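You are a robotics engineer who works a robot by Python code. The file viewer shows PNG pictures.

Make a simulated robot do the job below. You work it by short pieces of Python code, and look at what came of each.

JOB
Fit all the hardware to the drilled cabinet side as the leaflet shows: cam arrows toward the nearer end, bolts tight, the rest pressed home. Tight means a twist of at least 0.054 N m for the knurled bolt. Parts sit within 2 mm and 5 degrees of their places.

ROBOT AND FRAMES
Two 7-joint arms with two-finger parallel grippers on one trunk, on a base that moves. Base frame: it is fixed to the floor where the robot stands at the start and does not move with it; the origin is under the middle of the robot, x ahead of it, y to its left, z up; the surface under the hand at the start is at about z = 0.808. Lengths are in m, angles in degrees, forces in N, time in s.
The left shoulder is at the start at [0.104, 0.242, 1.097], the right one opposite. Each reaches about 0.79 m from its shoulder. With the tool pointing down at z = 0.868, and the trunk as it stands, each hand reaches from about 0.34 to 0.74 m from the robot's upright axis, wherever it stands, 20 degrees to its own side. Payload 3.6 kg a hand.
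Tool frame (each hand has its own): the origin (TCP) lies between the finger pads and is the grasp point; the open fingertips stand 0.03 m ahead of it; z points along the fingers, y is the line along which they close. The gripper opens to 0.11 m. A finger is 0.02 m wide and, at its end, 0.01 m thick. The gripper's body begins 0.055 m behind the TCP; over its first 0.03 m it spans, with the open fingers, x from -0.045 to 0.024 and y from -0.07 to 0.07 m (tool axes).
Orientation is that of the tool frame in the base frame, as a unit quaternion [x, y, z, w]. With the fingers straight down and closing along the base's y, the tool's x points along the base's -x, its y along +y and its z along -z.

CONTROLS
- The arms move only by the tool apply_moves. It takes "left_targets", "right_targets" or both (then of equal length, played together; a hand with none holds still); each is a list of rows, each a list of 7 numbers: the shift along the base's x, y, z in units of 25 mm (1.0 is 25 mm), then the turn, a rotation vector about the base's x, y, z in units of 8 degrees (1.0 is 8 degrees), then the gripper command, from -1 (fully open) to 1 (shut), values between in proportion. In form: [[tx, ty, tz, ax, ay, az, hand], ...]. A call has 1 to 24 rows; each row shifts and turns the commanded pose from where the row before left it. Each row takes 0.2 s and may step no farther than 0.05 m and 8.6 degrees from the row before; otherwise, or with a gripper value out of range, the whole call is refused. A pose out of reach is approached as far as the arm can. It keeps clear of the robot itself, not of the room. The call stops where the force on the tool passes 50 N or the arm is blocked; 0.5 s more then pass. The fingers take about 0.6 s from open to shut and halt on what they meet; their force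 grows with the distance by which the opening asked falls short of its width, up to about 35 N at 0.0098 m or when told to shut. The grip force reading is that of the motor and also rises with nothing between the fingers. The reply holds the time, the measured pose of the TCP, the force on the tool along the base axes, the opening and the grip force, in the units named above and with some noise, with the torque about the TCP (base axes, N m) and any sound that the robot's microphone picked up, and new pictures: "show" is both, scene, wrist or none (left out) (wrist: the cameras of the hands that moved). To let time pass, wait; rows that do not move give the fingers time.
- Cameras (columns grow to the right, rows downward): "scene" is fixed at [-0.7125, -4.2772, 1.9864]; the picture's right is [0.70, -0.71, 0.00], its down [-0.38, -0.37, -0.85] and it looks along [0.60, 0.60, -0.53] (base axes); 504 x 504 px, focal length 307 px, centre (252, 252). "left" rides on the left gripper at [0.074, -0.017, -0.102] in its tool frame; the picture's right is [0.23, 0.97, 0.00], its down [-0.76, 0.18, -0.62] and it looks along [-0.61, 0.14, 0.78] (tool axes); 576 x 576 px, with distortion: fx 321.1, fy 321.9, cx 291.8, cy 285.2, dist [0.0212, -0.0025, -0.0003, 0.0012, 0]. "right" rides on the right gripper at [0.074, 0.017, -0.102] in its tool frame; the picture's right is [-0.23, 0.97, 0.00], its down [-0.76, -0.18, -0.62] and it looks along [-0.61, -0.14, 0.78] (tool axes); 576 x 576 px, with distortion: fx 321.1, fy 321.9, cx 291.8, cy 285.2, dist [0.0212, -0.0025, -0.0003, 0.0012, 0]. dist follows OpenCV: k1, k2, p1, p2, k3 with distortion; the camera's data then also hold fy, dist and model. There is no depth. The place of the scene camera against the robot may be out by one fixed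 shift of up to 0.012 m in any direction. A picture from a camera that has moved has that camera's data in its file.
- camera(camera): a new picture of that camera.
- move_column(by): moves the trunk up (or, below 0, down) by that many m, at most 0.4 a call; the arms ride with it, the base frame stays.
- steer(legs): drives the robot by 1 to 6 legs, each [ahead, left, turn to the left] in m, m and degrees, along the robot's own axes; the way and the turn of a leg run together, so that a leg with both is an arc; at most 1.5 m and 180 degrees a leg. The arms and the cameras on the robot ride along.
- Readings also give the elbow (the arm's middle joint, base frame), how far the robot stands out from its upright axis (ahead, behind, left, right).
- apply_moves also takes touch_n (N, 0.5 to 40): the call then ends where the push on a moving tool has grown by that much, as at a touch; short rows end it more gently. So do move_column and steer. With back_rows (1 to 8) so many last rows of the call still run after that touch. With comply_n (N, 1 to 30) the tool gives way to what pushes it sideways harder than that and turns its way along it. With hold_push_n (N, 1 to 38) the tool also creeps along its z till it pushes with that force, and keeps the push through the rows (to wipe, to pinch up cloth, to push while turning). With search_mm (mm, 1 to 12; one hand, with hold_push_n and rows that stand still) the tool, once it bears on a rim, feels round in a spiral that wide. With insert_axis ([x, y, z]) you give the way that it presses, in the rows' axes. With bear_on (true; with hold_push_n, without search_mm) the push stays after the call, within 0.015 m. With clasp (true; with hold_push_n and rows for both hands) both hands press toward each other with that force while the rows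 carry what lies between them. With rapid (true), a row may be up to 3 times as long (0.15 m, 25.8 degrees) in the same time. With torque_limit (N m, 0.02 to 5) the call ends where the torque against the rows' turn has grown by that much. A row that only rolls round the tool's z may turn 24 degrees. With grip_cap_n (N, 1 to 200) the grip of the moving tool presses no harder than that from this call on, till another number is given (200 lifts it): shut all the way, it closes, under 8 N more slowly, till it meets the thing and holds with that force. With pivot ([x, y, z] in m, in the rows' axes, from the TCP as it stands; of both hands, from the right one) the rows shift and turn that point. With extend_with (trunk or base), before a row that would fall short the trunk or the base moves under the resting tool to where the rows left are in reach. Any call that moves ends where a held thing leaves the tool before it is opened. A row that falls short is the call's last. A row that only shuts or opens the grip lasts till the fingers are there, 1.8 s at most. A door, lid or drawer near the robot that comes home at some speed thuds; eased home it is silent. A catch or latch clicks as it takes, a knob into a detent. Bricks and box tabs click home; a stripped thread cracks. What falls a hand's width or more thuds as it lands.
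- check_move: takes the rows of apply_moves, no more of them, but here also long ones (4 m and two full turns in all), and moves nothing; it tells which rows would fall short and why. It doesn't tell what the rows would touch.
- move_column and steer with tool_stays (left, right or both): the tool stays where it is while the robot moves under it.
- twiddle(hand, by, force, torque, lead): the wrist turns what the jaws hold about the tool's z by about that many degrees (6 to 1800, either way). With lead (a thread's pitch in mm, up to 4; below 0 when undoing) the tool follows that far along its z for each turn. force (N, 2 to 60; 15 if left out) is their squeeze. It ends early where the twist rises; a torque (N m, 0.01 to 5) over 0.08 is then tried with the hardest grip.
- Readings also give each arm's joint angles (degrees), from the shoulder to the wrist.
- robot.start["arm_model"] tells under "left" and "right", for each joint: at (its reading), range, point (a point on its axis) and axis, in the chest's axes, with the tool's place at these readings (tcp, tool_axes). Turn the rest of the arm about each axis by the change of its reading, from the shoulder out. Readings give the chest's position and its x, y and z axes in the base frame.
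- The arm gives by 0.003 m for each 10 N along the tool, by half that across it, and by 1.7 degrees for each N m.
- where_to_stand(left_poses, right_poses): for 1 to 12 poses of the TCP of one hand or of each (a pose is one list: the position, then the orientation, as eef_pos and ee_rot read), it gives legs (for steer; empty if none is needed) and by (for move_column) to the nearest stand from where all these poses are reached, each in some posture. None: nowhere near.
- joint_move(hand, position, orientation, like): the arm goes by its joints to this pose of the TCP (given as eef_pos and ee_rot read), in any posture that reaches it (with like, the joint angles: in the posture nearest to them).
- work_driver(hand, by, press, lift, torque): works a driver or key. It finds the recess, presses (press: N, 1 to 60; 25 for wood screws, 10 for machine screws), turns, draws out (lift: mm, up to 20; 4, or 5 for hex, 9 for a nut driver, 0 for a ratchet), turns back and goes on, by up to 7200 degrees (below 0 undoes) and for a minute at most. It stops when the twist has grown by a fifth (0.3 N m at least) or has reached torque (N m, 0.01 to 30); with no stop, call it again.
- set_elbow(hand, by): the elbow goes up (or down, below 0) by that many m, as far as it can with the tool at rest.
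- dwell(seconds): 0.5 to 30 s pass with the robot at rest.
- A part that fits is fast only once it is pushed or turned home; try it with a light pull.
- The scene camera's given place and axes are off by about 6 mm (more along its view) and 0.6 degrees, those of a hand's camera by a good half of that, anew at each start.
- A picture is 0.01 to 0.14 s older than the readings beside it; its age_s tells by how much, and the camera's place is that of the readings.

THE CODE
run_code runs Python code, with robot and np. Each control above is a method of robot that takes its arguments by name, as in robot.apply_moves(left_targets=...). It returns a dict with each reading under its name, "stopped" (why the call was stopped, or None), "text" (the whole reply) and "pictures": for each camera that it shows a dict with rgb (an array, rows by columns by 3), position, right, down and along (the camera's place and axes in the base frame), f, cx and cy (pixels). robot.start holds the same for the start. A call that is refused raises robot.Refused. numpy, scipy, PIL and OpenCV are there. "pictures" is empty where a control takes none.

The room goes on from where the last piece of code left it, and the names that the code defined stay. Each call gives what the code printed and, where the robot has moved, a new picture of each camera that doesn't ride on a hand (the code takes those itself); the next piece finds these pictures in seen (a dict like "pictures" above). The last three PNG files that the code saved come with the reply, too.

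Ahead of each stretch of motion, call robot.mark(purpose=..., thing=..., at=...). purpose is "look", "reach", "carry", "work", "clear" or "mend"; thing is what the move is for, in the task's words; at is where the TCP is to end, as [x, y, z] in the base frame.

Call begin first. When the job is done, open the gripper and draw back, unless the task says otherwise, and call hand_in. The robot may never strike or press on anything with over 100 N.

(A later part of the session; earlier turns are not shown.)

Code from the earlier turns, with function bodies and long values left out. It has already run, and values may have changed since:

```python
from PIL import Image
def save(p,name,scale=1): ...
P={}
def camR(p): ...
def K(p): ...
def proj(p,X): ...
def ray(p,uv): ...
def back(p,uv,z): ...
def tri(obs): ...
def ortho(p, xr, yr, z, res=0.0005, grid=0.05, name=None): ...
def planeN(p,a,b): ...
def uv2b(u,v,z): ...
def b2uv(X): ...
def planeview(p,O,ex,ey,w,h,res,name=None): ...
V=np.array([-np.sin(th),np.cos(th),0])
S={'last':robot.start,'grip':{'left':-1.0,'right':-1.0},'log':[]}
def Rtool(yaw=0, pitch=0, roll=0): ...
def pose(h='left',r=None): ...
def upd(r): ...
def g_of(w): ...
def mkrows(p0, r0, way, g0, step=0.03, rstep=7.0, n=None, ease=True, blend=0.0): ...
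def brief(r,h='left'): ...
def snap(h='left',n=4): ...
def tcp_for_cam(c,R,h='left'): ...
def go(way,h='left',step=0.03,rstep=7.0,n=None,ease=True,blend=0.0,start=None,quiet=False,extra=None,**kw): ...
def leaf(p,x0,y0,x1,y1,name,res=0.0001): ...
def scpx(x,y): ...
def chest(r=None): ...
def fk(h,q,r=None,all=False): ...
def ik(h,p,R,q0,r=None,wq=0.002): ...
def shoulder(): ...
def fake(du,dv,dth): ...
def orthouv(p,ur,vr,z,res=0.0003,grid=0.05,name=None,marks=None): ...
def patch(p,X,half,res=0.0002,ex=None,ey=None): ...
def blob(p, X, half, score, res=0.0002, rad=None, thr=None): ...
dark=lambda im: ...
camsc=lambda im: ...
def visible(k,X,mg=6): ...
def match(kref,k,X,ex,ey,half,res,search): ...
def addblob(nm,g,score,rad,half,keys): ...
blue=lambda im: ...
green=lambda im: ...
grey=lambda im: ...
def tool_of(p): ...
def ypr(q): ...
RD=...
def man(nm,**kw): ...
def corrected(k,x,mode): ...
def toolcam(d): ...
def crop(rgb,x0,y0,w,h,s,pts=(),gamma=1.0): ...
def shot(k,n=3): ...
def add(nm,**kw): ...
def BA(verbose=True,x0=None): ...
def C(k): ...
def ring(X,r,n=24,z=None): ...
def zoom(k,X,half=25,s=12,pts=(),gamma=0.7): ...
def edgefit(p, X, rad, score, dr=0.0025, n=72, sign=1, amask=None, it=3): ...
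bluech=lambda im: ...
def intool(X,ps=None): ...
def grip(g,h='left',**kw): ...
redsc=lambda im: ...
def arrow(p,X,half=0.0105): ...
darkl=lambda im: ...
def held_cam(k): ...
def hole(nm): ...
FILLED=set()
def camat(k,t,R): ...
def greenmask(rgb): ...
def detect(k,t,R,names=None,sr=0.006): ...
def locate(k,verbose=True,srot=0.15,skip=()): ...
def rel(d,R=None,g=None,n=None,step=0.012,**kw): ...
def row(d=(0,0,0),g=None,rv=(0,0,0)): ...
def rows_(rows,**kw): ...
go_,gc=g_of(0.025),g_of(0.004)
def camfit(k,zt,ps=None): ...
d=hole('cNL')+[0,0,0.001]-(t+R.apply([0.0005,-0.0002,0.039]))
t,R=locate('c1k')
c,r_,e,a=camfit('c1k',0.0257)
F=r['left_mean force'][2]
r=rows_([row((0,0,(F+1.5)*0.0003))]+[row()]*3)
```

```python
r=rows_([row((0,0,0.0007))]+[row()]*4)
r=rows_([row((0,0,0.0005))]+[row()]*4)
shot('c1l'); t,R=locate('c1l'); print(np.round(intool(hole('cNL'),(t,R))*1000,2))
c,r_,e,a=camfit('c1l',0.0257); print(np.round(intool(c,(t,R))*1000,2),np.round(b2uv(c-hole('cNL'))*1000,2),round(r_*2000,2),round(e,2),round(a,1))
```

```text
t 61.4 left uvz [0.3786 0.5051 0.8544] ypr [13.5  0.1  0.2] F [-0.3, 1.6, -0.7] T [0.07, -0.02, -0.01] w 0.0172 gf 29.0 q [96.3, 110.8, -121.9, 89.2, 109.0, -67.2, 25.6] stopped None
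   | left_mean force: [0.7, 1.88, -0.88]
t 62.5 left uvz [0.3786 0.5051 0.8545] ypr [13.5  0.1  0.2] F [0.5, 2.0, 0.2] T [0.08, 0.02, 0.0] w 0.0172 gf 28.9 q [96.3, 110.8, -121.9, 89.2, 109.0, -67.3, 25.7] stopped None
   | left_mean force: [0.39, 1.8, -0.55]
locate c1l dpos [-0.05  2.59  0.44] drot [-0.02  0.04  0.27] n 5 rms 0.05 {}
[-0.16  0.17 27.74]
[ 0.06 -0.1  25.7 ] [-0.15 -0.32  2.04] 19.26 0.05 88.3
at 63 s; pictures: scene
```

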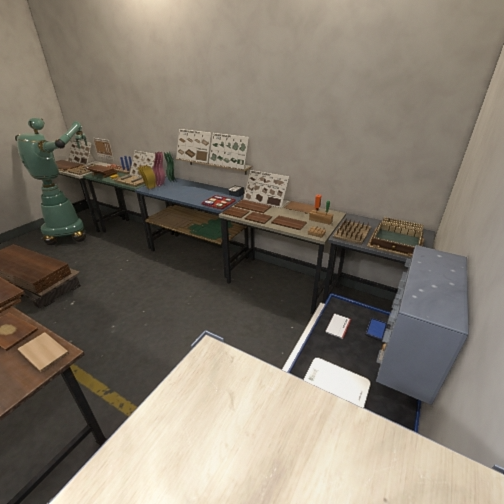

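```python
Fm=np.array(r['left_mean force']); d=Fm*0.00015; d[2]=-0.0005
r=rows_([row(d,rv=(0,0,1.5)),row(g=g_of(0.026))])
shot('c1m'); t,R=locate('c1m'); pc=camat('c1m',t,R)
c,r_,e=edgefit(pc,hole('cNL')+[0,0,0.0015],0.0095,bluech,dr=0.0015); print(np.round(b2uv(c-hole('cNL'))*1000,2),round(r_*2000,2),e,arrow(pc,c)[1],np.round(intool(hole('cNL'),(t,R))*1000,2))
r=rows_([row((0,0,0.004)),row(g=gc)])
r=rows_([row((0,0,-0.002),gc)]+[row(g=gc)]*6,hold_push_n=36)
F=r['left_force'][2]
r=rows_([row((0,0,(F*0.00036+0.002)/2))]*2+[row(g=g_of(0.024))])
shot('c1n'); t,R=locate('c1n'); pc=camat('c1n',t,R)
c,r_,e=edgefit(pc,hole('cNL')+[0,0,0.0015],0.0095,bluech,dr=0.0015); print(np.round(b2uv(c-hole('cNL'))*1000,2),round(r_*2000,2),e,arrow(pc,c)[1],np.round(intool(hole('cNL'),(t,R))*1000,2),np.round(intool(c,(t,R))*1000,2))
Image.fromarray(np.hstack([zoom(k,RD[k][0]+RD[k][1].apply([0,0,0.03]),35,10) for k in ['c1m','c1n']])).save('a.png')
```

```text
t 63.3 left uvz [0.3793 0.5044 0.8553] ypr [15.2 -0.1  0. ] F [0.3, 0.6, -0.9] T [-0.02, -0.01, 0.02] w 0.0264 gf 0.1 q [95.9, 110.5, -121.7, 89.1, 109.4, -67.4, 27.4] stopped None
locate c1m dpos [-0.07  2.4  -0.59] drot [0.03 0.07 0.16] n 6 rms 0.06 {}
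[-0.08 -0.16  1.5 ] 19.2 0.045966409828003804 89.33893091431085 [ 0.19  1.3  27.52]
t 63.9 left uvz [0.3786 0.5048 0.8589] ypr [15.2 -0.1  0. ] F [0.0, -0.1, -0.5] T [-0.01, 0.03, 0.02] w 0.0043 gf 0.0 q [95.6, 111.0, -120.7, 89.5, 109.5, -68.3, 27.6] stopped None
t 65.5 left uvz [0.3781 0.505  0.8558] ypr [15.2  0.2  0.4] F [-1.9, 2.7, 34.8] T [0.02, 0.1, -0.02] w 0.0043 gf 0.1 q [95.4, 110.1, -121.8, 88.6, 109.3, -66.4, 26.9] stopped None
   | left_mean force: [-2.75, 2.07, 31.78]
t 66.4 left uvz [0.3775 0.5055 0.8577] ypr [15.1 -0.  -0.1] F [-0.7, -0.2, 0.1] T [-0.02, 0.02, 0.02] w 0.0235 gf 0.0 q [94.8, 110.7, -120.6, 89.2, 110.0, -67.2, 26.8] stopped None
locate c1n dpos [ 0.78  2.36 -0.66] drot [-0.05  0.08  0.17] n 6 rms 0.06 {}
[-0.13 -0.27  1.5 ] 19.24 0.04565696081684159 88.8708657467481 [-0.39  0.12 29.84] [-0.19 -0.11 28.34]
at 66 s; pictures: scene, a.png
```

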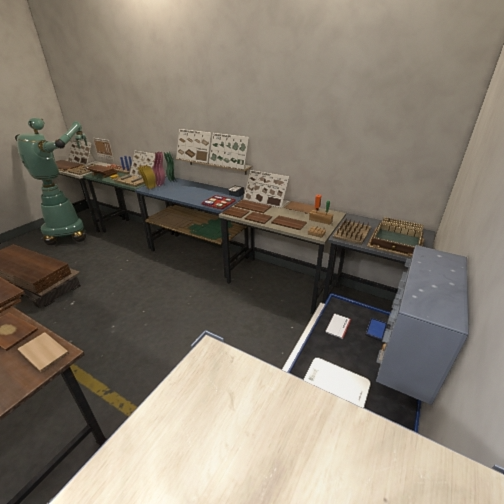

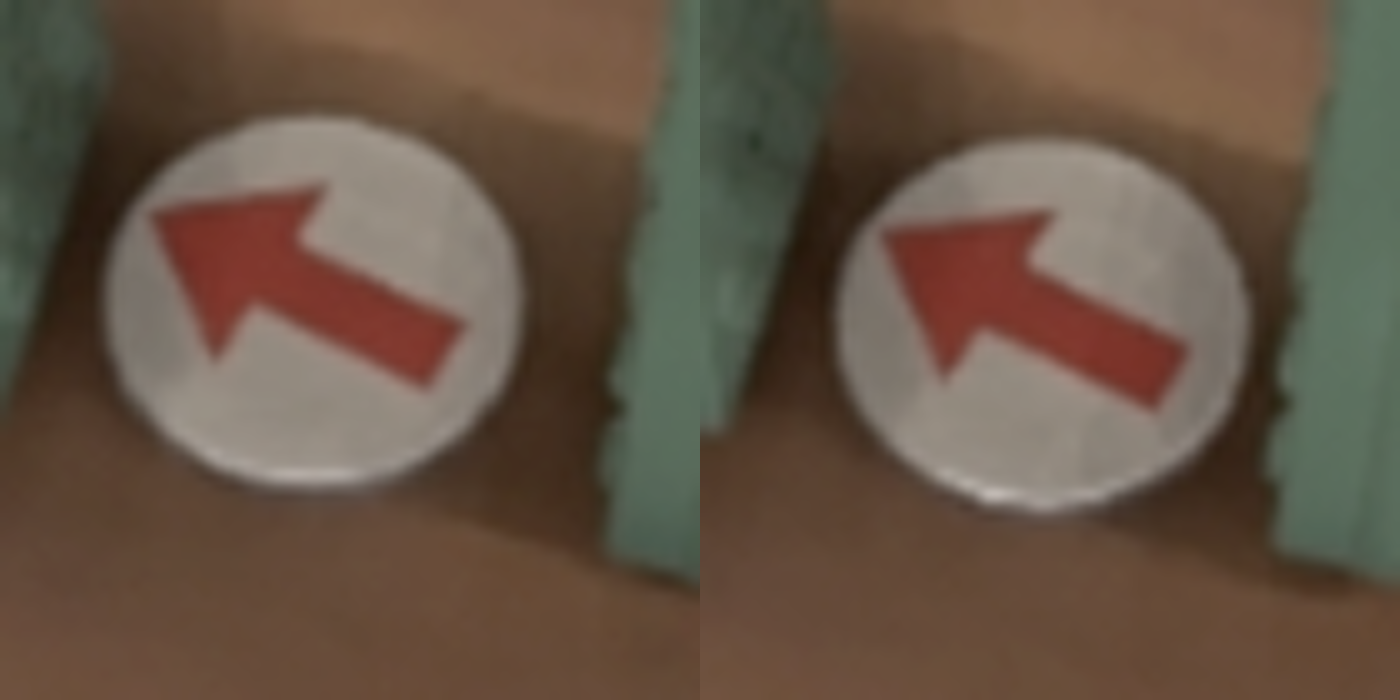

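```python
r=rows_([row((0,0,-0.0025)),row(),row(g=1.0)],grip_cap_n=4)
shot('c1o'); t,R=locate('c1o'); c,r_,e,a=camfit('c1o',0.0257); print(np.round(intool(c,(t,R))*1000,2),np.round(b2uv(c-hole('cNL'))*1000,2),round(r_*2000,2),round(e,2),round(a,1))
for i in range(2):
    r=rows_([row((0,0,0.0005))]+[row()]*4)
    shot('c1o%d'%i); t,R=locate('c1o%d'%i); c,r_,e,a=camfit('c1o%d'%i,0.0257); print(np.round(intool(c,(t,R))*1000,2),np.round(b2uv(c-hole('cNL'))*1000,2),round(r_*2000,2),round(e,2),round(a,1))
```

```text
t 68.2 left uvz [0.3776 0.5065 0.8536] ypr [15.1 -0.1  0. ] F [-0.8, 0.5, 0.1] T [0.02, 0.07, 0.0] w 0.0179 gf 4.3 q [94.7, 110.2, -121.3, 88.8, 110.0, -66.6, 26.6] stopped None
   | left_mean force: [-0.01, 0.22, 0.41]
locate c1o dpos [0.73 1.23 0.82] drot [-0.02  0.05  0.17] n 4 rms 0.09 {}
[-0.23 -0.11 25.7 ] [-0.1  -0.31  1.52] 19.3 0.04 90.1
t 69.3 left uvz [0.3786 0.5054 0.8547] ypr [15.1 -0.1  0. ] F [0.7, -0.1, 0.1] T [0.01, 0.01, 0.0] w 0.0179 gf 4.8 q [94.7, 110.3, -121.1, 88.9, 110.0, -66.7, 26.6] stopped None
   | left_mean force: [-0.07, -0.12, 0.3]
locate c1o0 dpos [-0.16  2.38  0.51] drot [-0.01  0.04  0.17] n 5 rms 0.07 {}
[-0.23 -0.13 25.7 ] [ 0.06 -0.3   2.31] 19.32 0.05 90.2
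t 70.4 left uvz [0.3786 0.5054 0.8547] ypr [15.1 -0.1  0. ] F [-0.6, -0.3, 0.1] T [0.04, 0.01, -0.01] w 0.0179 gf 4.7 q [94.7, 110.3, -121.1, 88.9, 110.0, -66.7, 26.6] stopped None
   | left_mean force: [0.1, -0.03, -0.14]
locate c1o1 dpos [-0.16  2.39  0.48] drot [-0.01  0.04  0.17] n 5 rms 0.06 {}
[-0.23 -0.12 25.7 ] [ 0.06 -0.27  2.28] 19.33 0.04 90.3
at 70 s; pictures: scene
```

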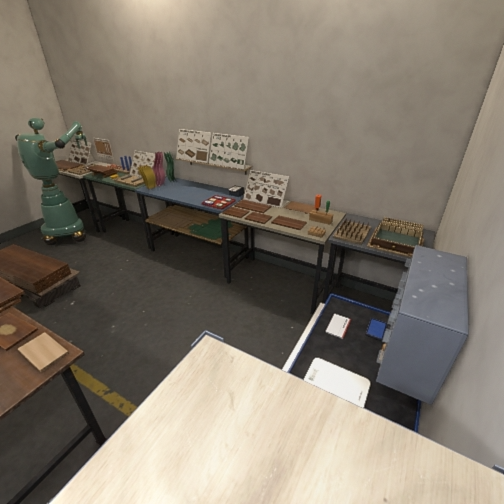

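```python
def smoothstep(x): x=np.clip(x,0,1); return x*x*(3-2*x)
def flow(p0,r0,pts,R1,g0,g1,gspan=(0.15,0.7),rspan=(0.08,0.92),vmax=0.045,acc=0.012,rad=0.035,rmax=8.0):
    # rounded path through pts with eased speed; turning and finger change happen on the way
    Q=[np.array(p0,float)]+[np.array(p,float) for p in pts]; D=[Q[0]]
    for i in range(1,len(Q)-1):
        a,b,c=Q[i-1],Q[i],Q[i+1]; la,lc=np.linalg.norm(b-a),np.linalg.norm(c-b)
        s=b+(a-b)/la*min(rad,la*0.5); e=b+(c-b)/lc*min(rad*2,lc*0.5)
        if i==len(Q)-2 and i>1: s=b+(a-b)/la*min(rad*2,la*0.5); e=b+(c-b)/lc*min(rad,lc*0.6)
        for x in np.linspace(0,1,15): D.append((1-x)**2*s+2*x*(1-x)*b+x*x*e)
    D.append(Q[-1]); D=np.array(D); sl=np.r_[0,np.cumsum(np.linalg.norm(np.diff(D,axis=0),axis=1)+1e-9)]; L=sl[-1]
    rv=(R1*r0.inv()).as_rotvec(); ang=np.degrees(np.linalg.norm(rv))
    s=np.linspace(0,L,600); fr=smoothstep((s/L-rspan[0])/(rspan[1]-rspan[0]))
    v=np.minimum(vmax,np.minimum(np.sqrt(0.004**2+2*acc*s),np.sqrt(0.004**2+2*acc*(L-s))))
    v=np.minimum(v,rmax/np.maximum(ang*np.gradient(fr,s),1e-9))
    T=np.r_[0,np.cumsum(np.diff(s)/(0.5*(v[1:]+v[:-1])))]; n=max(1,int(np.ceil(T[-1]))); sk=np.interp(np.linspace(0,T[-1],n+1),T,s)
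    pk=np.stack([np.interp(sk,sl,D[:,j]) for j in range(3)],1); fk_=np.interp(sk,s,fr); gk=g0+(g1-g0)*np.clip((sk/L-gspan[0])/(gspan[1]-gspan[0]),0,1)
    return [row(pk[i+1]-pk[i],gk[i+1],np.degrees(rv)*(fk_[i+1]-fk_[i])) for i in range(n)]
def travel(tgt,R1,g1=None,zt=0.935,pre=(),g0=None,check=True,**kw):
    p0,r0=pose(); g0=pre[-1][6] if len(pre) else (S['grip']['left'] if g0 is None else g0); g1=g0 if g1 is None else g1
    for x in pre: p0=p0+np.array(x[:3])*0.025
    pts=[]
    if zt>p0[2]+0.003: pts.append([p0[0],p0[1],zt])
    if zt>tgt[2]+0.003: pts.append([tgt[0],tgt[1],zt])
    pts.append(tgt)
    rows=list(pre)+flow(p0,r0,pts,R1,g0,g1,**kw)
    if check and len(rows)<=24:
        ck=robot.check_move(left_targets=rows)['text']
        if not ck.startswith('every'): raise RuntimeError(ck)
    for i in range(0,len(rows),24):
        r=rows_(rows[i:i+24])
        if r['stopped']: raise RuntimeError(r['stopped'])
    return r
def mark(purpose,thing,at): robot.mark(purpose=purpose,thing=thing,at=[float(x) for x in at])
TIP=0.0272
mark('carry','cam',pose()[0])
r=rows_([row((0,0,-0.0012)),row(),row(g=g_of(0.028))],grip_cap_n=200)
shot('c1p'); t,R=locate('c1p'); pc=camat('c1p',t,R)
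c,r_,e=edgefit(pc,hole('cNL')+[0,0,0.0015],0.0095,bluech,dr=0.0015); print(np.round(b2uv(c-hole('cNL'))*1000,2),round(r_*2000,2),e,arrow(pc,c)[1])
FILLED.add('cNL')
tgt=uv2b(0.3724,-0.1687,0.892)
rows=flow(pose()[0],pose()[1],[pose()[0]*[1,1,0]+[0,0,0.935],tgt*[1,1,0]+[0,0,0.935],tgt],Rtool(-35),-1,1); print(len(rows)); print(np.round(rows,2))
```

```text
t 71.3 left uvz [0.3787 0.5051 0.8536] ypr [15.1 -0.1  0. ] F [0.6, 0.6, 0.6] T [0.01, -0.03, 0.01] w 0.0282 gf 0.1 q [94.7, 110.1, -121.3, 88.7, 110.0, -66.6, 26.6] stopped None
   | left_mean force: [0.01, 0.01, 0.15]
locate c1p dpos [0.17 2.79 0.6 ] drot [-0.04  0.06  0.23] n 5 rms 0.07 {}
[ 0.31 -0.31  1.5 ] 19.23 0.04754668255520818 90.09600484767591
21
[[ 0.    0.    0.37 -0.   -0.   -0.   -1.  ]
 [ 0.    0.    0.81 -0.   -0.   -0.   -1.  ]
 [ 0.04 -0.14  1.23 -0.   -0.   -0.   -1.  ]
 [ 0.37 -1.37  0.75 -0.   -0.   -0.07 -1.  ]
 [ 0.44 -1.66  0.09 -0.   -0.   -0.22 -0.85]
 [ 0.45 -1.67  0.   -0.   -0.   -0.35 -0.65]
 [ 0.45 -1.67  0.   -0.   -0.   -0.45 -0.44]
 [ 0.45 -1.67  0.   -0.   -0.   -0.53 -0.24]
 [ 0.45 -1.67  0.   -0.   -0.   -0.58 -0.03]
 [ 0.45 -1.67  0.   -0.   -0.   -0.62  0.17]
 [ 0.45 -1.67  0.   -0.   -0.   -0.63  0.38]
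 [ 0.45 -1.67  0.   -0.   -0.   -0.62  0.58]
 [ 0.45 -1.67  0.   -0.   -0.   -0.58  0.78]
 [ 0.45 -1.67  0.   -0.   -0.   -0.53  0.99]
 [ 0.45 -1.67  0.   -0.   -0.   -0.45  1.  ]
 [ 0.45 -1.67  0.   -0.   -0.   -0.35  1.  ]
 [ 0.45 -1.67  0.   -0.   -0.   -0.22  1.  ]
 [ 0.43 -1.59 -0.1  -0.   -0.   -0.07  1.  ]
 [ 0.29 -1.1  -0.48 -0.   -0.   -0.    1.  ]
 [ 0.05 -0.18 -0.77 -0.   -0.   -0.    1.  ]
 [ 0.    0.   -0.37 -0.   -0.   -0.    1.  ]]
at 71 s; pictures: scene
```

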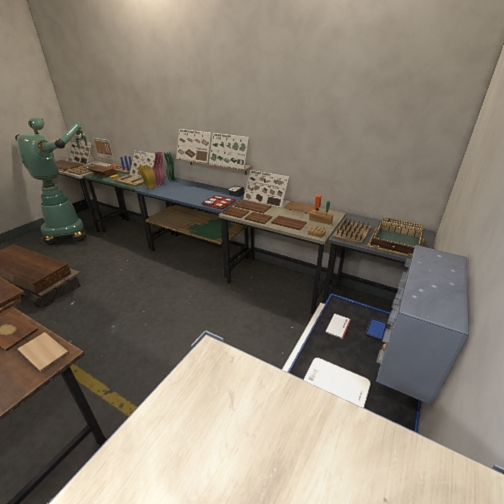

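```python
def travel(tgt,R1,g1=None,zt=0.935,pre=(),check=True,**kw):
    p0,r0=pose(); g0=pre[-1][6] if len(pre) else S['grip']['left']; g1=g0 if g1 is None else g1
    for x in pre: p0=p0+np.array(x[:3])*0.025
    p0=p0+np.array(kw.pop('off',(0,0,0))); tgt=np.array(tgt,float)
    pts=[]
    if zt>p0[2]+0.003: pts.append([p0[0],p0[1],zt])
    a,b=b2uv(p0),b2uv(tgt)
    if (a[1]-0.14)*(b[1]-0.14)<0 and min(abs(a[1]-0.14),abs(b[1]-0.14))>0.09:
        um=a[0]+(b[0]-a[0])*(0.14-a[1])/(b[1]-a[1])
        if um<0.42: pts.append(uv2b(0.42,0.14,zt))
    if zt>tgt[2]+0.003: pts.append([tgt[0],tgt[1],zt])
    pts.append(tgt)
    rows=list(pre)+flow(p0,r0,pts,R1,g0,g1,**kw)
    if check and len(rows)<=24:
        ck=robot.check_move(left_targets=rows)['text']
        if not ck.startswith('every'): raise RuntimeError(ck)
    for i in range(0,len(rows),24):
        r=rows_(rows[i:i+24])
        if r['stopped']: raise RuntimeError(r['stopped'])
    return r
def see_tray_cam(k,X):
    shot(k); X=np.array(X); X[2]=0.8335
    c,r_,e=edgefit(C(k),X,0.0095,bluech,dr=0.003); a=arrow(C(k),c)[1]
    print('cam',np.round(b2uv(c)*1000,1),'dia',round(r_*2000,2),round(e,2),'arrow',round(a,1),'tool',np.round(intool(c)*1000,2))
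    return c,a
mark('reach','cam',uv2b(0.3724,-0.1687,0.857))
r=travel(uv2b(0.3724,-0.1687,0.892),Rtool(-35),g_of(0.031))
c,a=see_tray_cam('c2a',uv2b(0.3724,-0.1687,0))
save(P['c2a'],'a.png',2)
```

```text
t 75.9 left uvz [ 0.3713 -0.1695  0.8909] ypr [-35.   -0.2  -0. ] F [-0.1, 0.6, 0.6] T [0.0, -0.01, 0.0] w 0.0309 gf 0.1 q [84.2, 14.6, -101.3, 107.3, 102.8, -96.0, 105.0] stopped None
cam [ 370.7 -168.3  833.5] dia 18.7 0.03 arrow 75.1 tool [ 0.95  0.66 57.4 ]
at 76 s; pictures: scene, a.png
```

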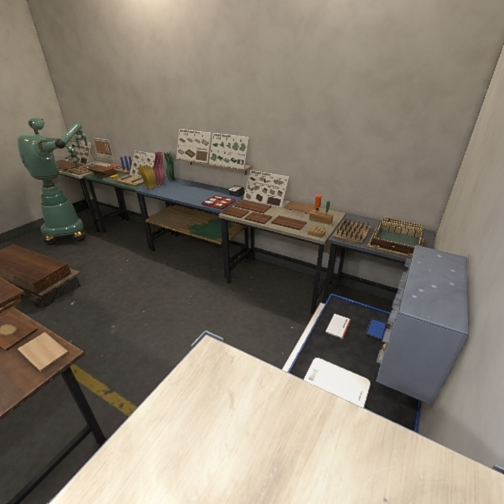

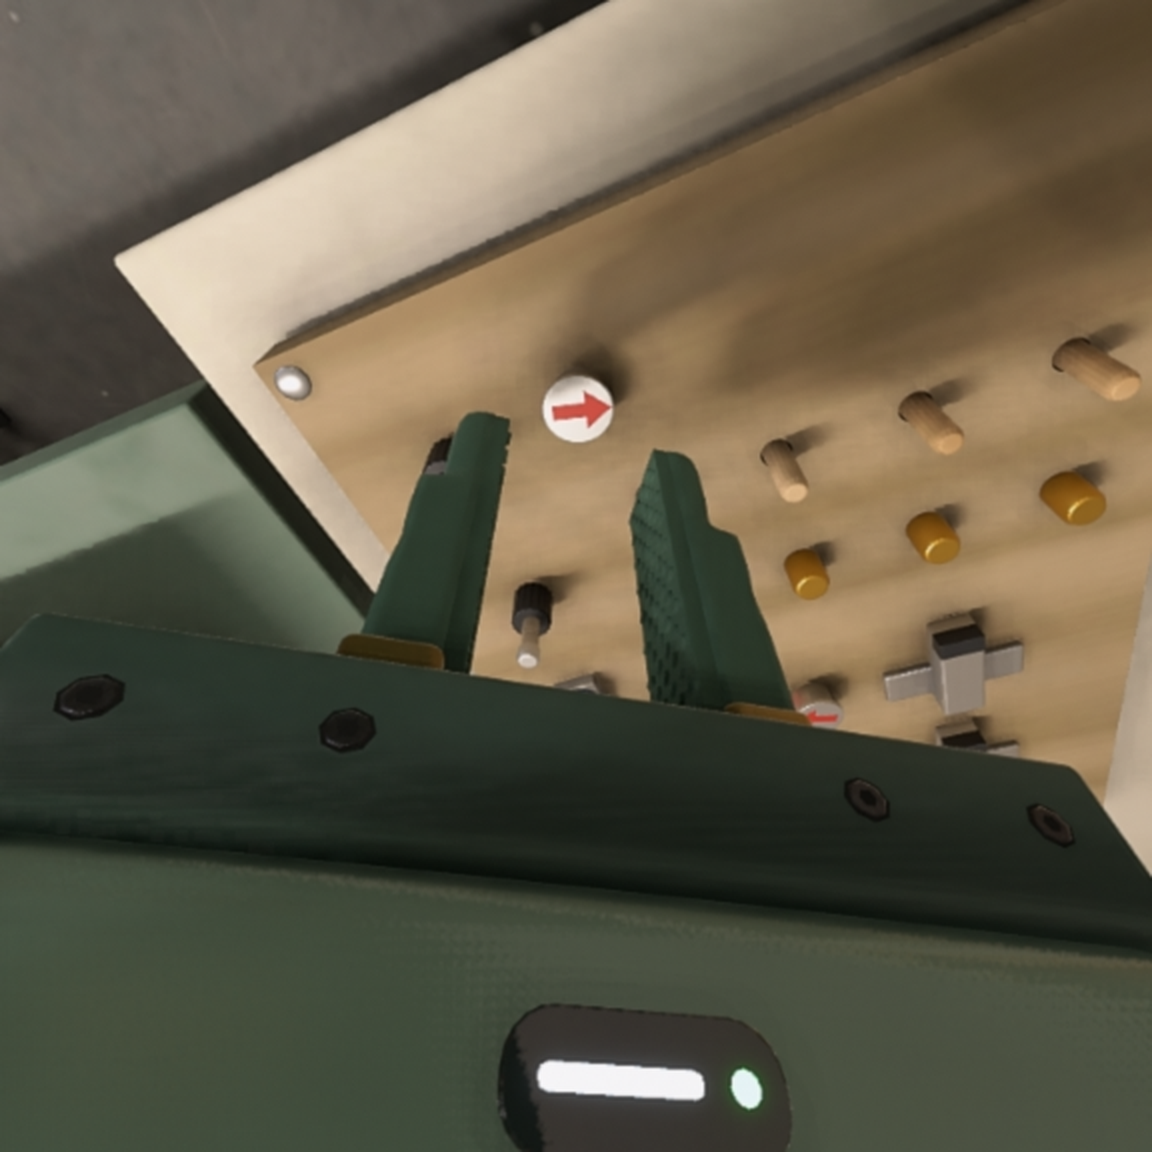

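```python
def by_size(k,c,dia,ref=18.87,w=0.65):
    p=C(k); s=1+(ref/dia-1)*w; return p['position']+(c-p['position'])*s
def descend_rows(d,g=None,n=None,rv=(0,0,0)):
    d=np.array(d,float); L=np.linalg.norm(d); n=n or max(2,int(np.ceil(L/0.011))+1)
    w=np.sin(np.pi*(np.arange(n)+0.7)/(n+0.4)); w/=w.sum()
    # the sideways part is done early in the way down
    wl=np.zeros(n); m=max(1,(n+1)//2); wl[:m]=1/m
    return [row([d[0]*wl[i],d[1]*wl[i],d[2]*w[i]],g,np.array(rv)*wl[i]) for i in range(n)]
c2=by_size('c2a',c,18.7); t,R=pose(); d=c2-(t+R.apply([0,-0.00015,0.0238])); print(b2uv(d)*1000)
r=rows_(descend_rows(d)+[row(),row(g=1.0)])
shot('c2b'); c,r_,e,a=camfit('c2b',0.0238); print(np.round(intool(c)*1000,2),round(r_*2000,2),round(e,2),'arrow',round(a,1),'rel',round(a-ypr(pose()[1])[0],1))
Image.fromarray(zoom('c2b',RD['c2b'][0]+RD['c2b'][1].apply([0,0,0.03]),50,7)).save('a.png')
```

```text
[-2.78502539e-02  1.10367728e+00 -3.45485787e+01]
t 77.7 left uvz [ 0.3718 -0.1674  0.8587] ypr [-35.   -0.2  -0. ] F [1.0, -0.8, 0.0] T [0.02, 0.01, 0.02] w 0.0175 gf 34.7 q [80.0, 14.5, -102.8, 104.5, 97.5, -93.5, 102.6] stopped None
   | left_mean force: [0.26, 0.12, 0.17]
[ 0.42 -0.22 23.8 ] 18.91 0.05 arrow 74.2 rel 109.1
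at 78 s; pictures: scene, a.png
```

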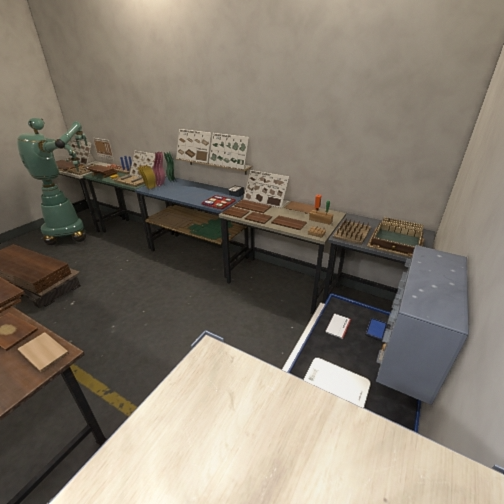

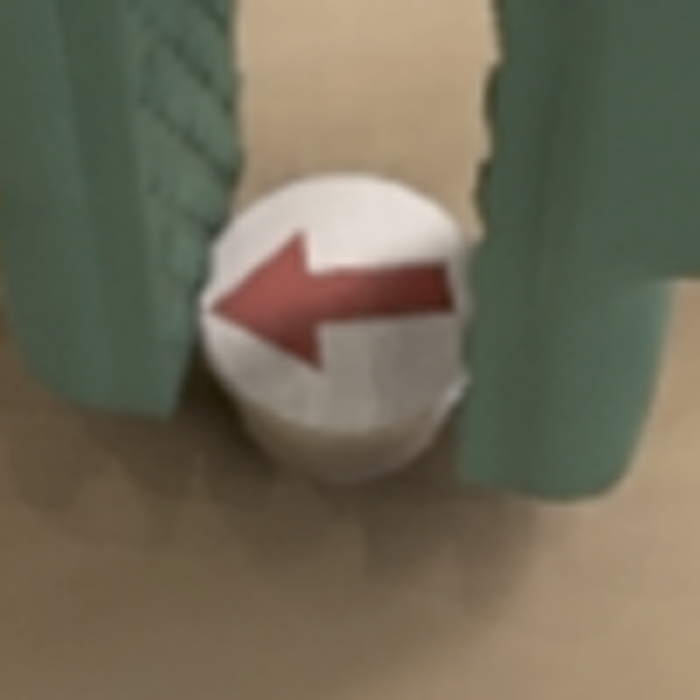

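```python
mark('carry','cam',hole('cFL')+[0,0,0.027])
r=travel(hole('cFL')+[0,0,0.066]-V*0.0015,Rtool(90-109.1)); print(r['stands out'],b2uv(r['left_elbow']))
shot('c2c'); t,R=locate('c2c'); print('hole in tool',np.round(intool(hole('cFL'),(t,R))*1000,2),list(P['c2c']['det']))
c,r_,e,a=camfit('c2c',0.0238); print(np.round(intool(c,(t,R))*1000,2),round(r_*2000,2),round(e,2),'arrow',round(a,1))
Image.fromarray(crop(P['c2c']['rgb'],0,0,576,400,2,(),0.8)[::-1,::-1]).save('b.png')
```

```text
t 82.4 left uvz [0.5679 0.5076 0.8936] ypr [-19.3   0.3   0. ] F [-0.5, -0.5, 0.6] T [-0.04, 0.0, 0.0] w 0.0175 gf 34.5 q [79.5, 75.8, -98.5, 44.1, 129.7, -81.8, -14.8] stopped None
[0.433, 0.311, 0.771, 0.606] [0.31623078 0.39713461 1.1762    ]
locate c2c dpos [ 0.31  3.81 -0.55] drot [ 0.03 -0.    0.19] n 6 rms 0.05 {}
hole in tool [-1.09 -3.14 65.85] ['cFL', 'dLF', 'pF1', 'pF2', 'pF3', 'pF4']
[ 0.51 -0.1  23.8 ] 18.99 0.11 arrow 90.4
at 82 s; pictures: scene, b.png
```

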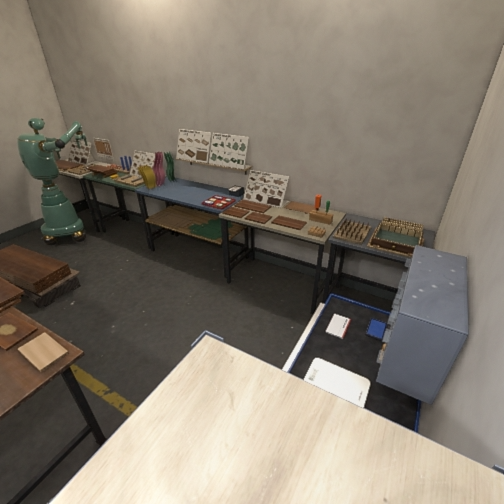

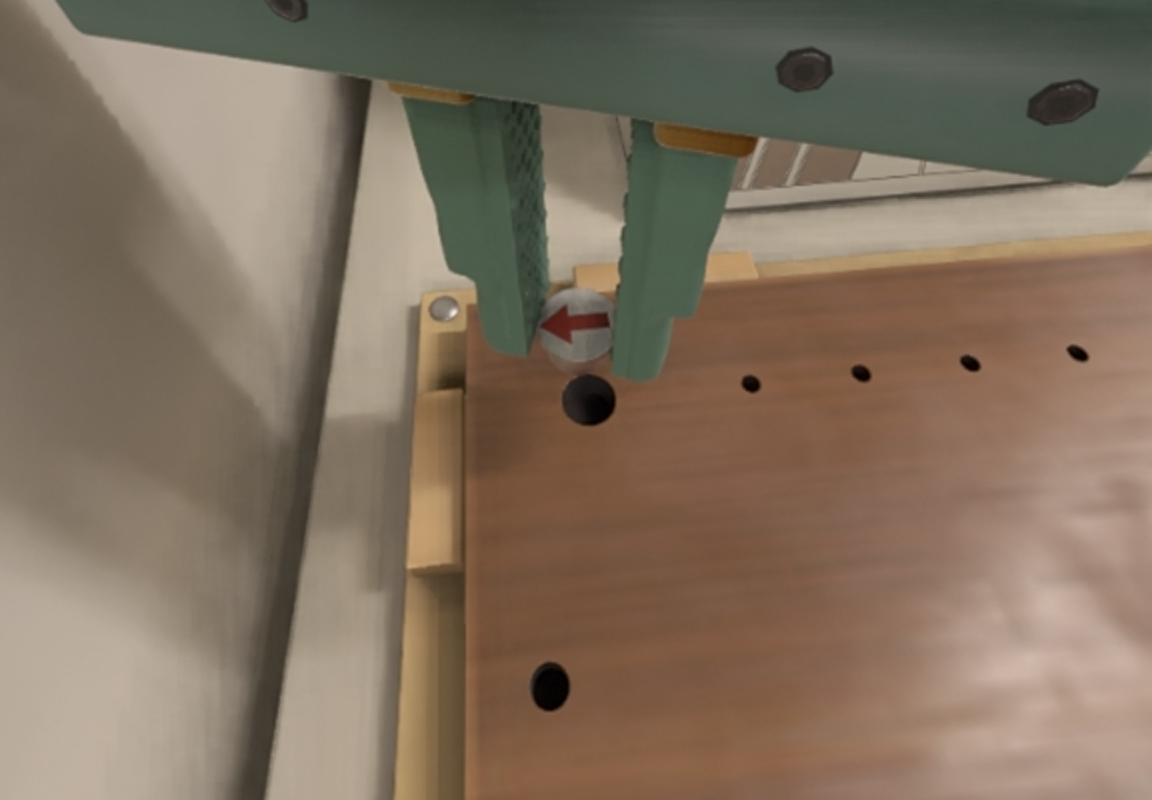

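```python
def approach(nm,held,k,gap=0.003,X=None,rv=(0,0,0)):
    t,R=P[S['k']]['loc']; X=hole(nm) if X is None else X
    d=X+[0,0,gap]-(t+R.apply(held)); r=rows_(descend_rows(d,rv=rv))
    shot(k); S['k']=k; t,R=locate(k); e=X-(t+R.apply(held)); print('left to go',np.round(b2uv(e)*1000,2)); return e
def sink(e,depth,touch=5,rate=0.003):
    # sideways rest in the first row, then straight down
    n=int(np.ceil(depth/rate)); rows=[row([e[0],e[1],-min(0.001,depth/n)])]+[row([0,0,-(depth-min(0.001,depth/n))/n])]*n
    return rows_(rows,touch_n=touch)
def look(k,nm=None,half=45,s=8,name='a.png',zc=0.03):
    shot(k); S['k']=k; t,R=locate(k)
    if nm: print('hole in tool',np.round(intool(hole(nm),(t,R))*1000,2))
    Image.fromarray(zoom(k,RD[k][0]+RD[k][1].apply([0,0,zc]),half,s)).save(name); return t,R
S['k']='c2c'
held=np.array([0.0004,-0.0001,0.0375])
e=approach('cFL',held,'c2d')
mark('work','cam',hole('cFL')+[0,0,0.027])
r=sink(e,-e[2]+0.0098)
t,R=look('c2e','cFL'); c,r_,e,a=camfit('c2e',0.0238); print(np.round(b2uv(c-hole('cFL'))*1000,2),round(r_*2000,2),'arrow',round(a,1))
```

```text
t 83.4 left uvz [0.5691 0.5035 0.8662] ypr [-19.4   0.3   0. ] F [0.6, 0.4, 0.0] T [-0.01, -0.02, -0.02] w 0.0175 gf 34.8 q [74.9, 72.8, -98.2, 40.5, 131.4, -78.1, -17.7] stopped None
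locate c2d dpos [0.46 3.26 0.92] drot [ 0.  -0.   0.3] n 5 rms 0.04 {}
left to go [-0.73  1.23 -2.42]
t 85.0 left uvz [0.5689 0.5036 0.8553] ypr [-19.4   0.3   0. ] F [-0.7, 0.5, 0.7] T [0.0, 0.05, 0.01] w 0.0175 gf 34.8 q [72.6, 71.1, -97.7, 37.6, 132.8, -76.9, -19.9] stopped None
locate c2e dpos [ 0.02  4.55 -0.01] drot [ 0.01 -0.    0.27] n 4 rms 0.03 {}
hole in tool [ 0.39 -0.23 28.09]
[ 0.01 -0.02  4.29] 19.18 arrow 90.3
at 85 s; pictures: scene, a.png
```

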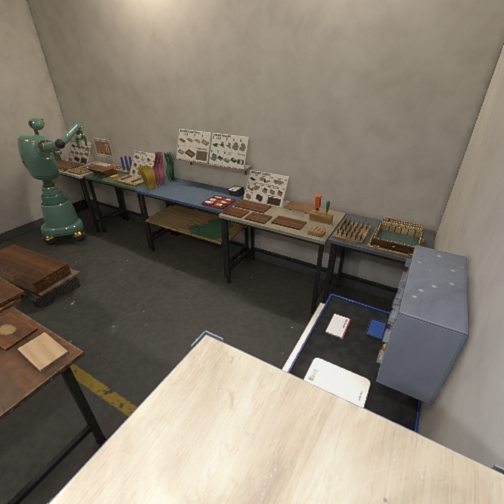

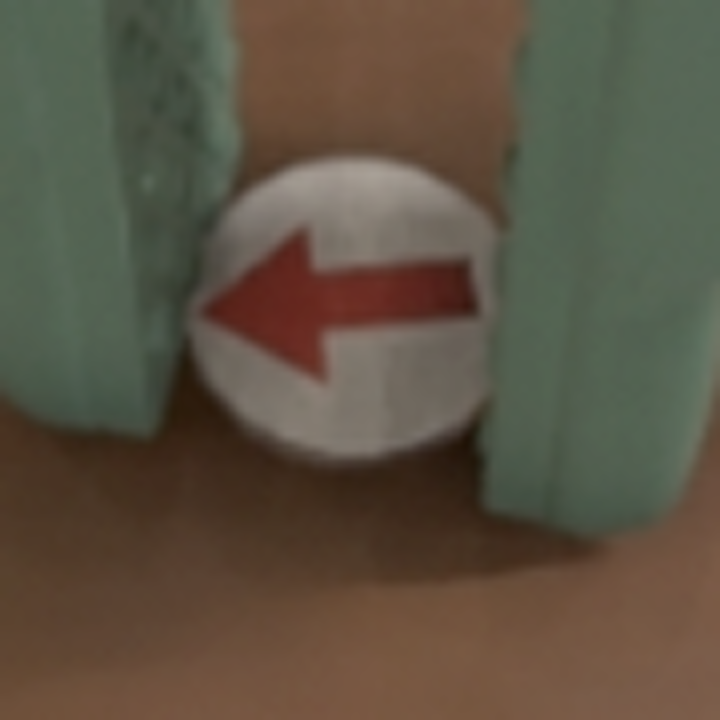

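```python
def seated_cam(k,nm):
    t,R=P[k]['loc']; pc=camat(k,t,R); c,r_,e=edgefit(pc,hole(nm)+[0,0,0.0015],0.0095,bluech,dr=0.002)
    print('cam offset',np.round(b2uv(c-hole(nm))*1000,2),'dia',round(r_*2000,2),round(e,2),'arrow',round(arrow(pc,c)[1],1))
r=rows_([row(g=g_of(0.025))]); look('c2f','cFL',name='a.png'); seated_cam('c2f','cFL')
r=rows_([row((0,0,0.0045)),row(g=gc)])
r=rows_([row((0,0,-0.002),gc)]+[row(g=gc)]*4,hold_push_n=25)
look('c2g','cFL',name='b.png')
```

```text
t 86.0 left uvz [0.569  0.5042 0.8543] ypr [-19.4   0.3   0. ] F [-0.4, -0.7, 0.7] T [0.02, 0.01, 0.01] w 0.025 gf 0.0 q [72.6, 71.1, -97.7, 37.5, 132.8, -76.9, -19.8] stopped None
   | left_mean force: [-0.54, -0.25, -0.04]
locate c2f dpos [0.64 3.5  0.53] drot [ 0.01 -0.    0.28] n 4 rms 0.03 {}
hole in tool [ 1.28 -0.05 27.63]
cam offset [ 0.27 -0.2   1.5 ] dia 19.18 0.05 arrow 90.2
t 86.6 left uvz [0.5689 0.5047 0.8583] ypr [-19.4   0.2   0. ] F [0.6, -0.2, -0.8] T [-0.02, -0.01, 0.0] w 0.0045 gf 0.1 q [73.3, 72.0, -97.6, 39.0, 132.1, -77.3, -19.0] stopped None
t 87.8 left uvz [0.569  0.5044 0.8559] ypr [-19.1   0.6   0.1] F [-0.2, 0.5, 24.5] T [0.01, 0.02, 0.01] w 0.0045 gf 0.0 q [72.0, 70.8, -97.0, 36.7, 132.9, -76.8, -20.3] stopped None
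   | left_mean force: [-0.3, 0.34, 21.23]
locate c2g dpos [-0.32  3.8   0.09] drot [ 0.04 -0.01  0.12] n 4 rms 0.07 {}
hole in tool [ 0.28 -0.29 28.79]
at 88 s; pictures: scene, a.png, b.png
```

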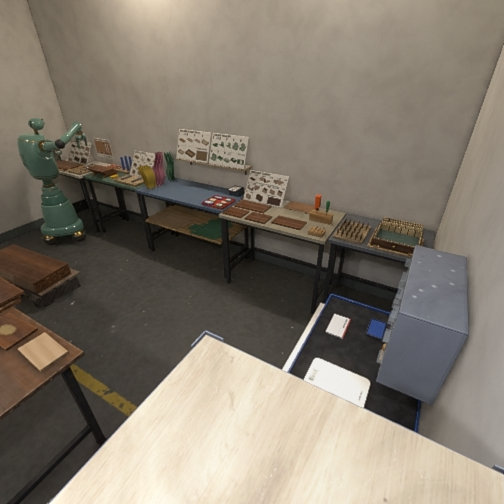

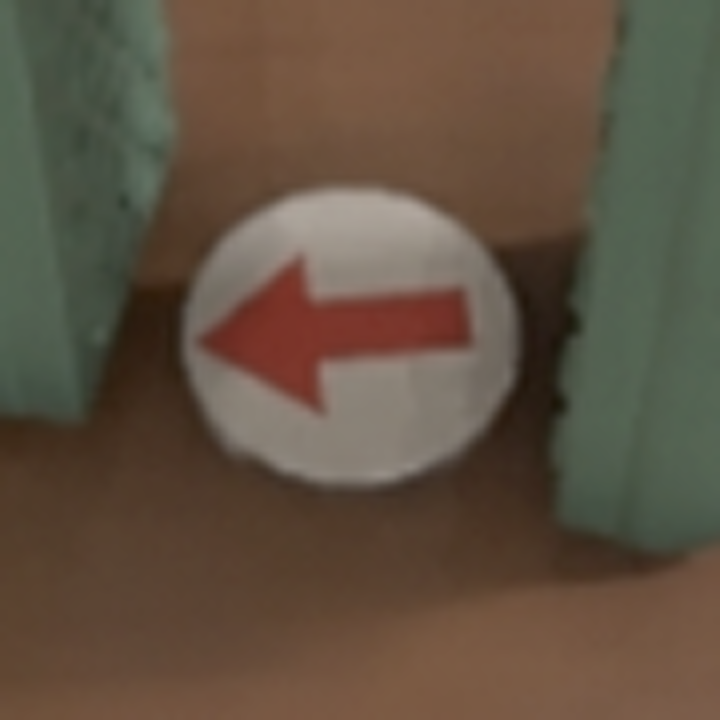

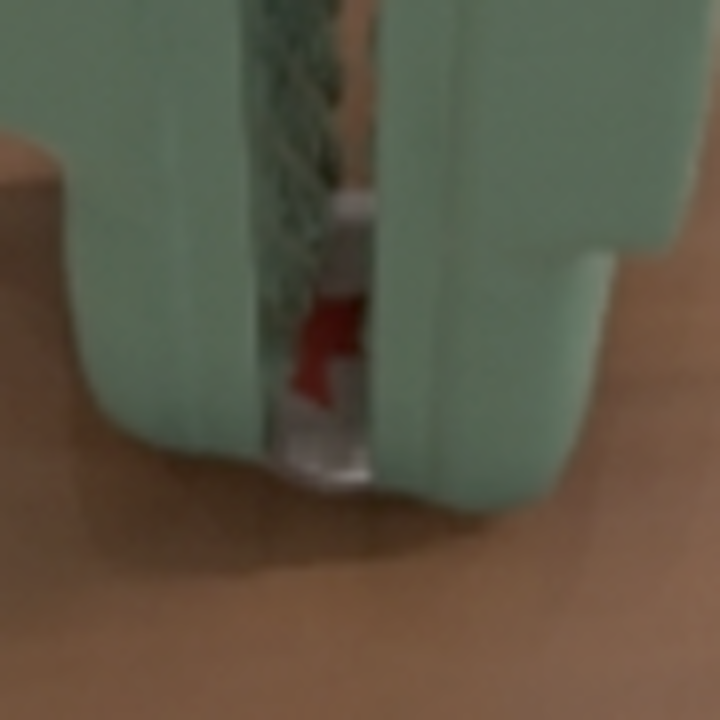

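```python
FILLED.add('cFL')
def unload(extra=0.002):
    F=S['last']['left_force'][2]; return [row((0,0,(max(F,0)*0.00035+extra)))]
mark('reach','cam',uv2b(0.527,-0.1295,0.857))
pre=unload(); 
r=travel(uv2b(0.527,-0.1295,0.892),Rtool(-80),g_of(0.031),pre=pre,off=(0,0,-(pre[0][2]*0.025-0.002)))
c,a=see_tray_cam('c3a',uv2b(0.527,-0.1295,0))
Image.fromarray(crop(P['c3a']['rgb'],0,0,576,400,2,(),0.8)[::-1,::-1]).save('a.png')
```

```text
t 92.6 left uvz [ 0.5265 -0.1293  0.8895] ypr [-80.3  -0.5  -0.3] F [0.1, 0.2, -0.1] T [-0.02, 0.0, 0.01] w 0.0309 gf 0.1 q [85.5, 21.3, -97.2, 84.2, 108.3, -93.3, 27.7] stopped None
cam [ 526.1 -128.2  833.5] dia 18.9 0.03 arrow -109.0 tool [ 0.64  0.09 56.01]
at 93 s; pictures: scene, a.png
```

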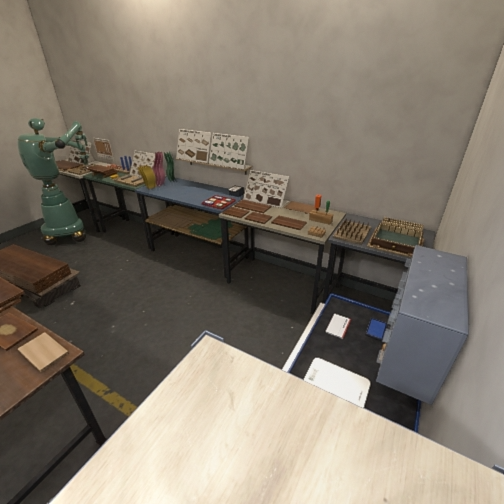

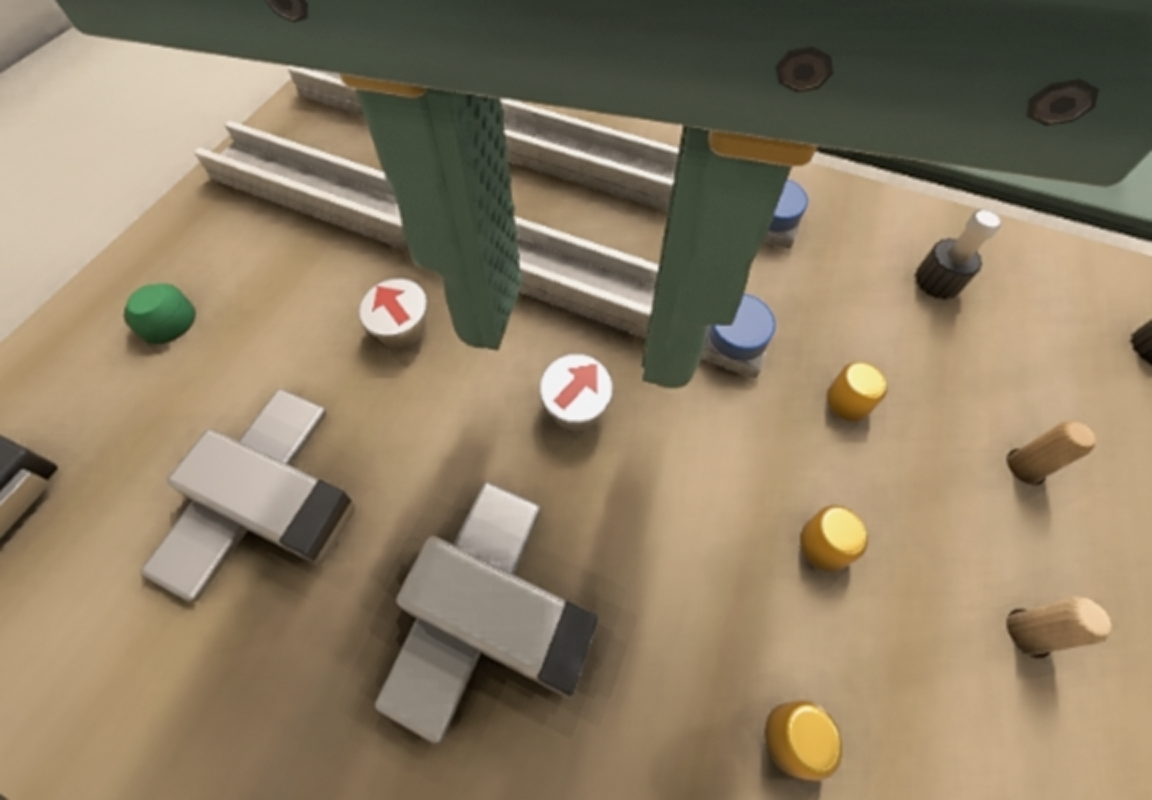

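```python
def rv_to(Rt,R=None): return np.degrees((Rt*(R or pose()[1]).inv()).as_rotvec())
def grab_cam(k,c,dia,k2):
    c2=by_size(k,c,dia); t,R=pose(); Rt=Rtool(ypr(R)[0]); d=c2-(t+Rt.apply([0,-0.00015,0.0238]))
    r=rows_(descend_rows(d,rv=rv_to(Rt))+[row(),row(g=1.0)])
    shot(k2); c,r_,e,a=camfit(k2,0.0238); rel_=a-ypr(pose()[1])[0]
    print(np.round(intool(c)*1000,2),round(r_*2000,2),round(e,2),'arrow',round(a,1),'rel',round(rel_,1))
    Image.fromarray(zoom(k2,RD[k2][0]+RD[k2][1].apply([0,0,0.03]),50,7)).save('a.png')
    assert 0.016<r['left_width']<0.0195
    return rel_
rel_=grab_cam('c3a',c,18.9,'c3b')
mark('carry','cam',hole('cNR')+[0,0,0.027])
r=travel(hole('cNR')+[0,0,0.066],Rtool(-90-rel_),zt=0.925)
shot('c3c'); S['k']='c3c'; t,R=locate('c3c'); print('hole in tool',np.round(intool(hole('cNR'),(t,R))*1000,2),list(P['c3c']['det']))
c,r_,e,a=camfit('c3c',0.0238); print(np.round(intool(c,(t,R))*1000,2),round(r_*2000,2),round(e,2),'arrow',round(a,1))
Image.fromarray(crop(P['c3c']['rgb'],0,0,576,400,2,(),0.8)[::-1,::-1]).save('b.png')
```

```text
t 94.3 left uvz [ 0.5264 -0.1278  0.8573] ypr [-80.2  -0.2   0.3] F [0.3, -0.1, 0.0] T [0.01, 0.01, -0.04] w 0.0177 gf 34.8 q [80.5, 20.2, -97.6, 80.3, 102.6, -89.1, 24.5] stopped None
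   | left_mean force: [0.27, -0.04, 0.34]
[-1.18 -0.18 23.8 ] 18.86 0.04 arrow -107.8 rel -27.7
t 97.0 left uvz [0.3796 0.0955 0.894 ] ypr [-62.5   0.4  -0.3] F [-0.5, -0.2, 0.0] T [0.03, 0.0, 0.0] w 0.0177 gf 35.3 q [81.5, 68.7, -105.7, 136.9, 89.3, -87.8, 51.4] stopped None
locate c3c dpos [1.99 2.82 0.71] drot [-0.01  0.12  0.22] n 4 rms 0.51 {'cNR': [1.0, 0.9]}
hole in tool [-0.26 -3.25 67.54] ['cNR', 'r1N', 'r2N', 'r2F']
[-1.18 -0.21 23.81] 18.89 0.04 arrow -89.9
at 97 s; pictures: scene, a.png, b.png
```

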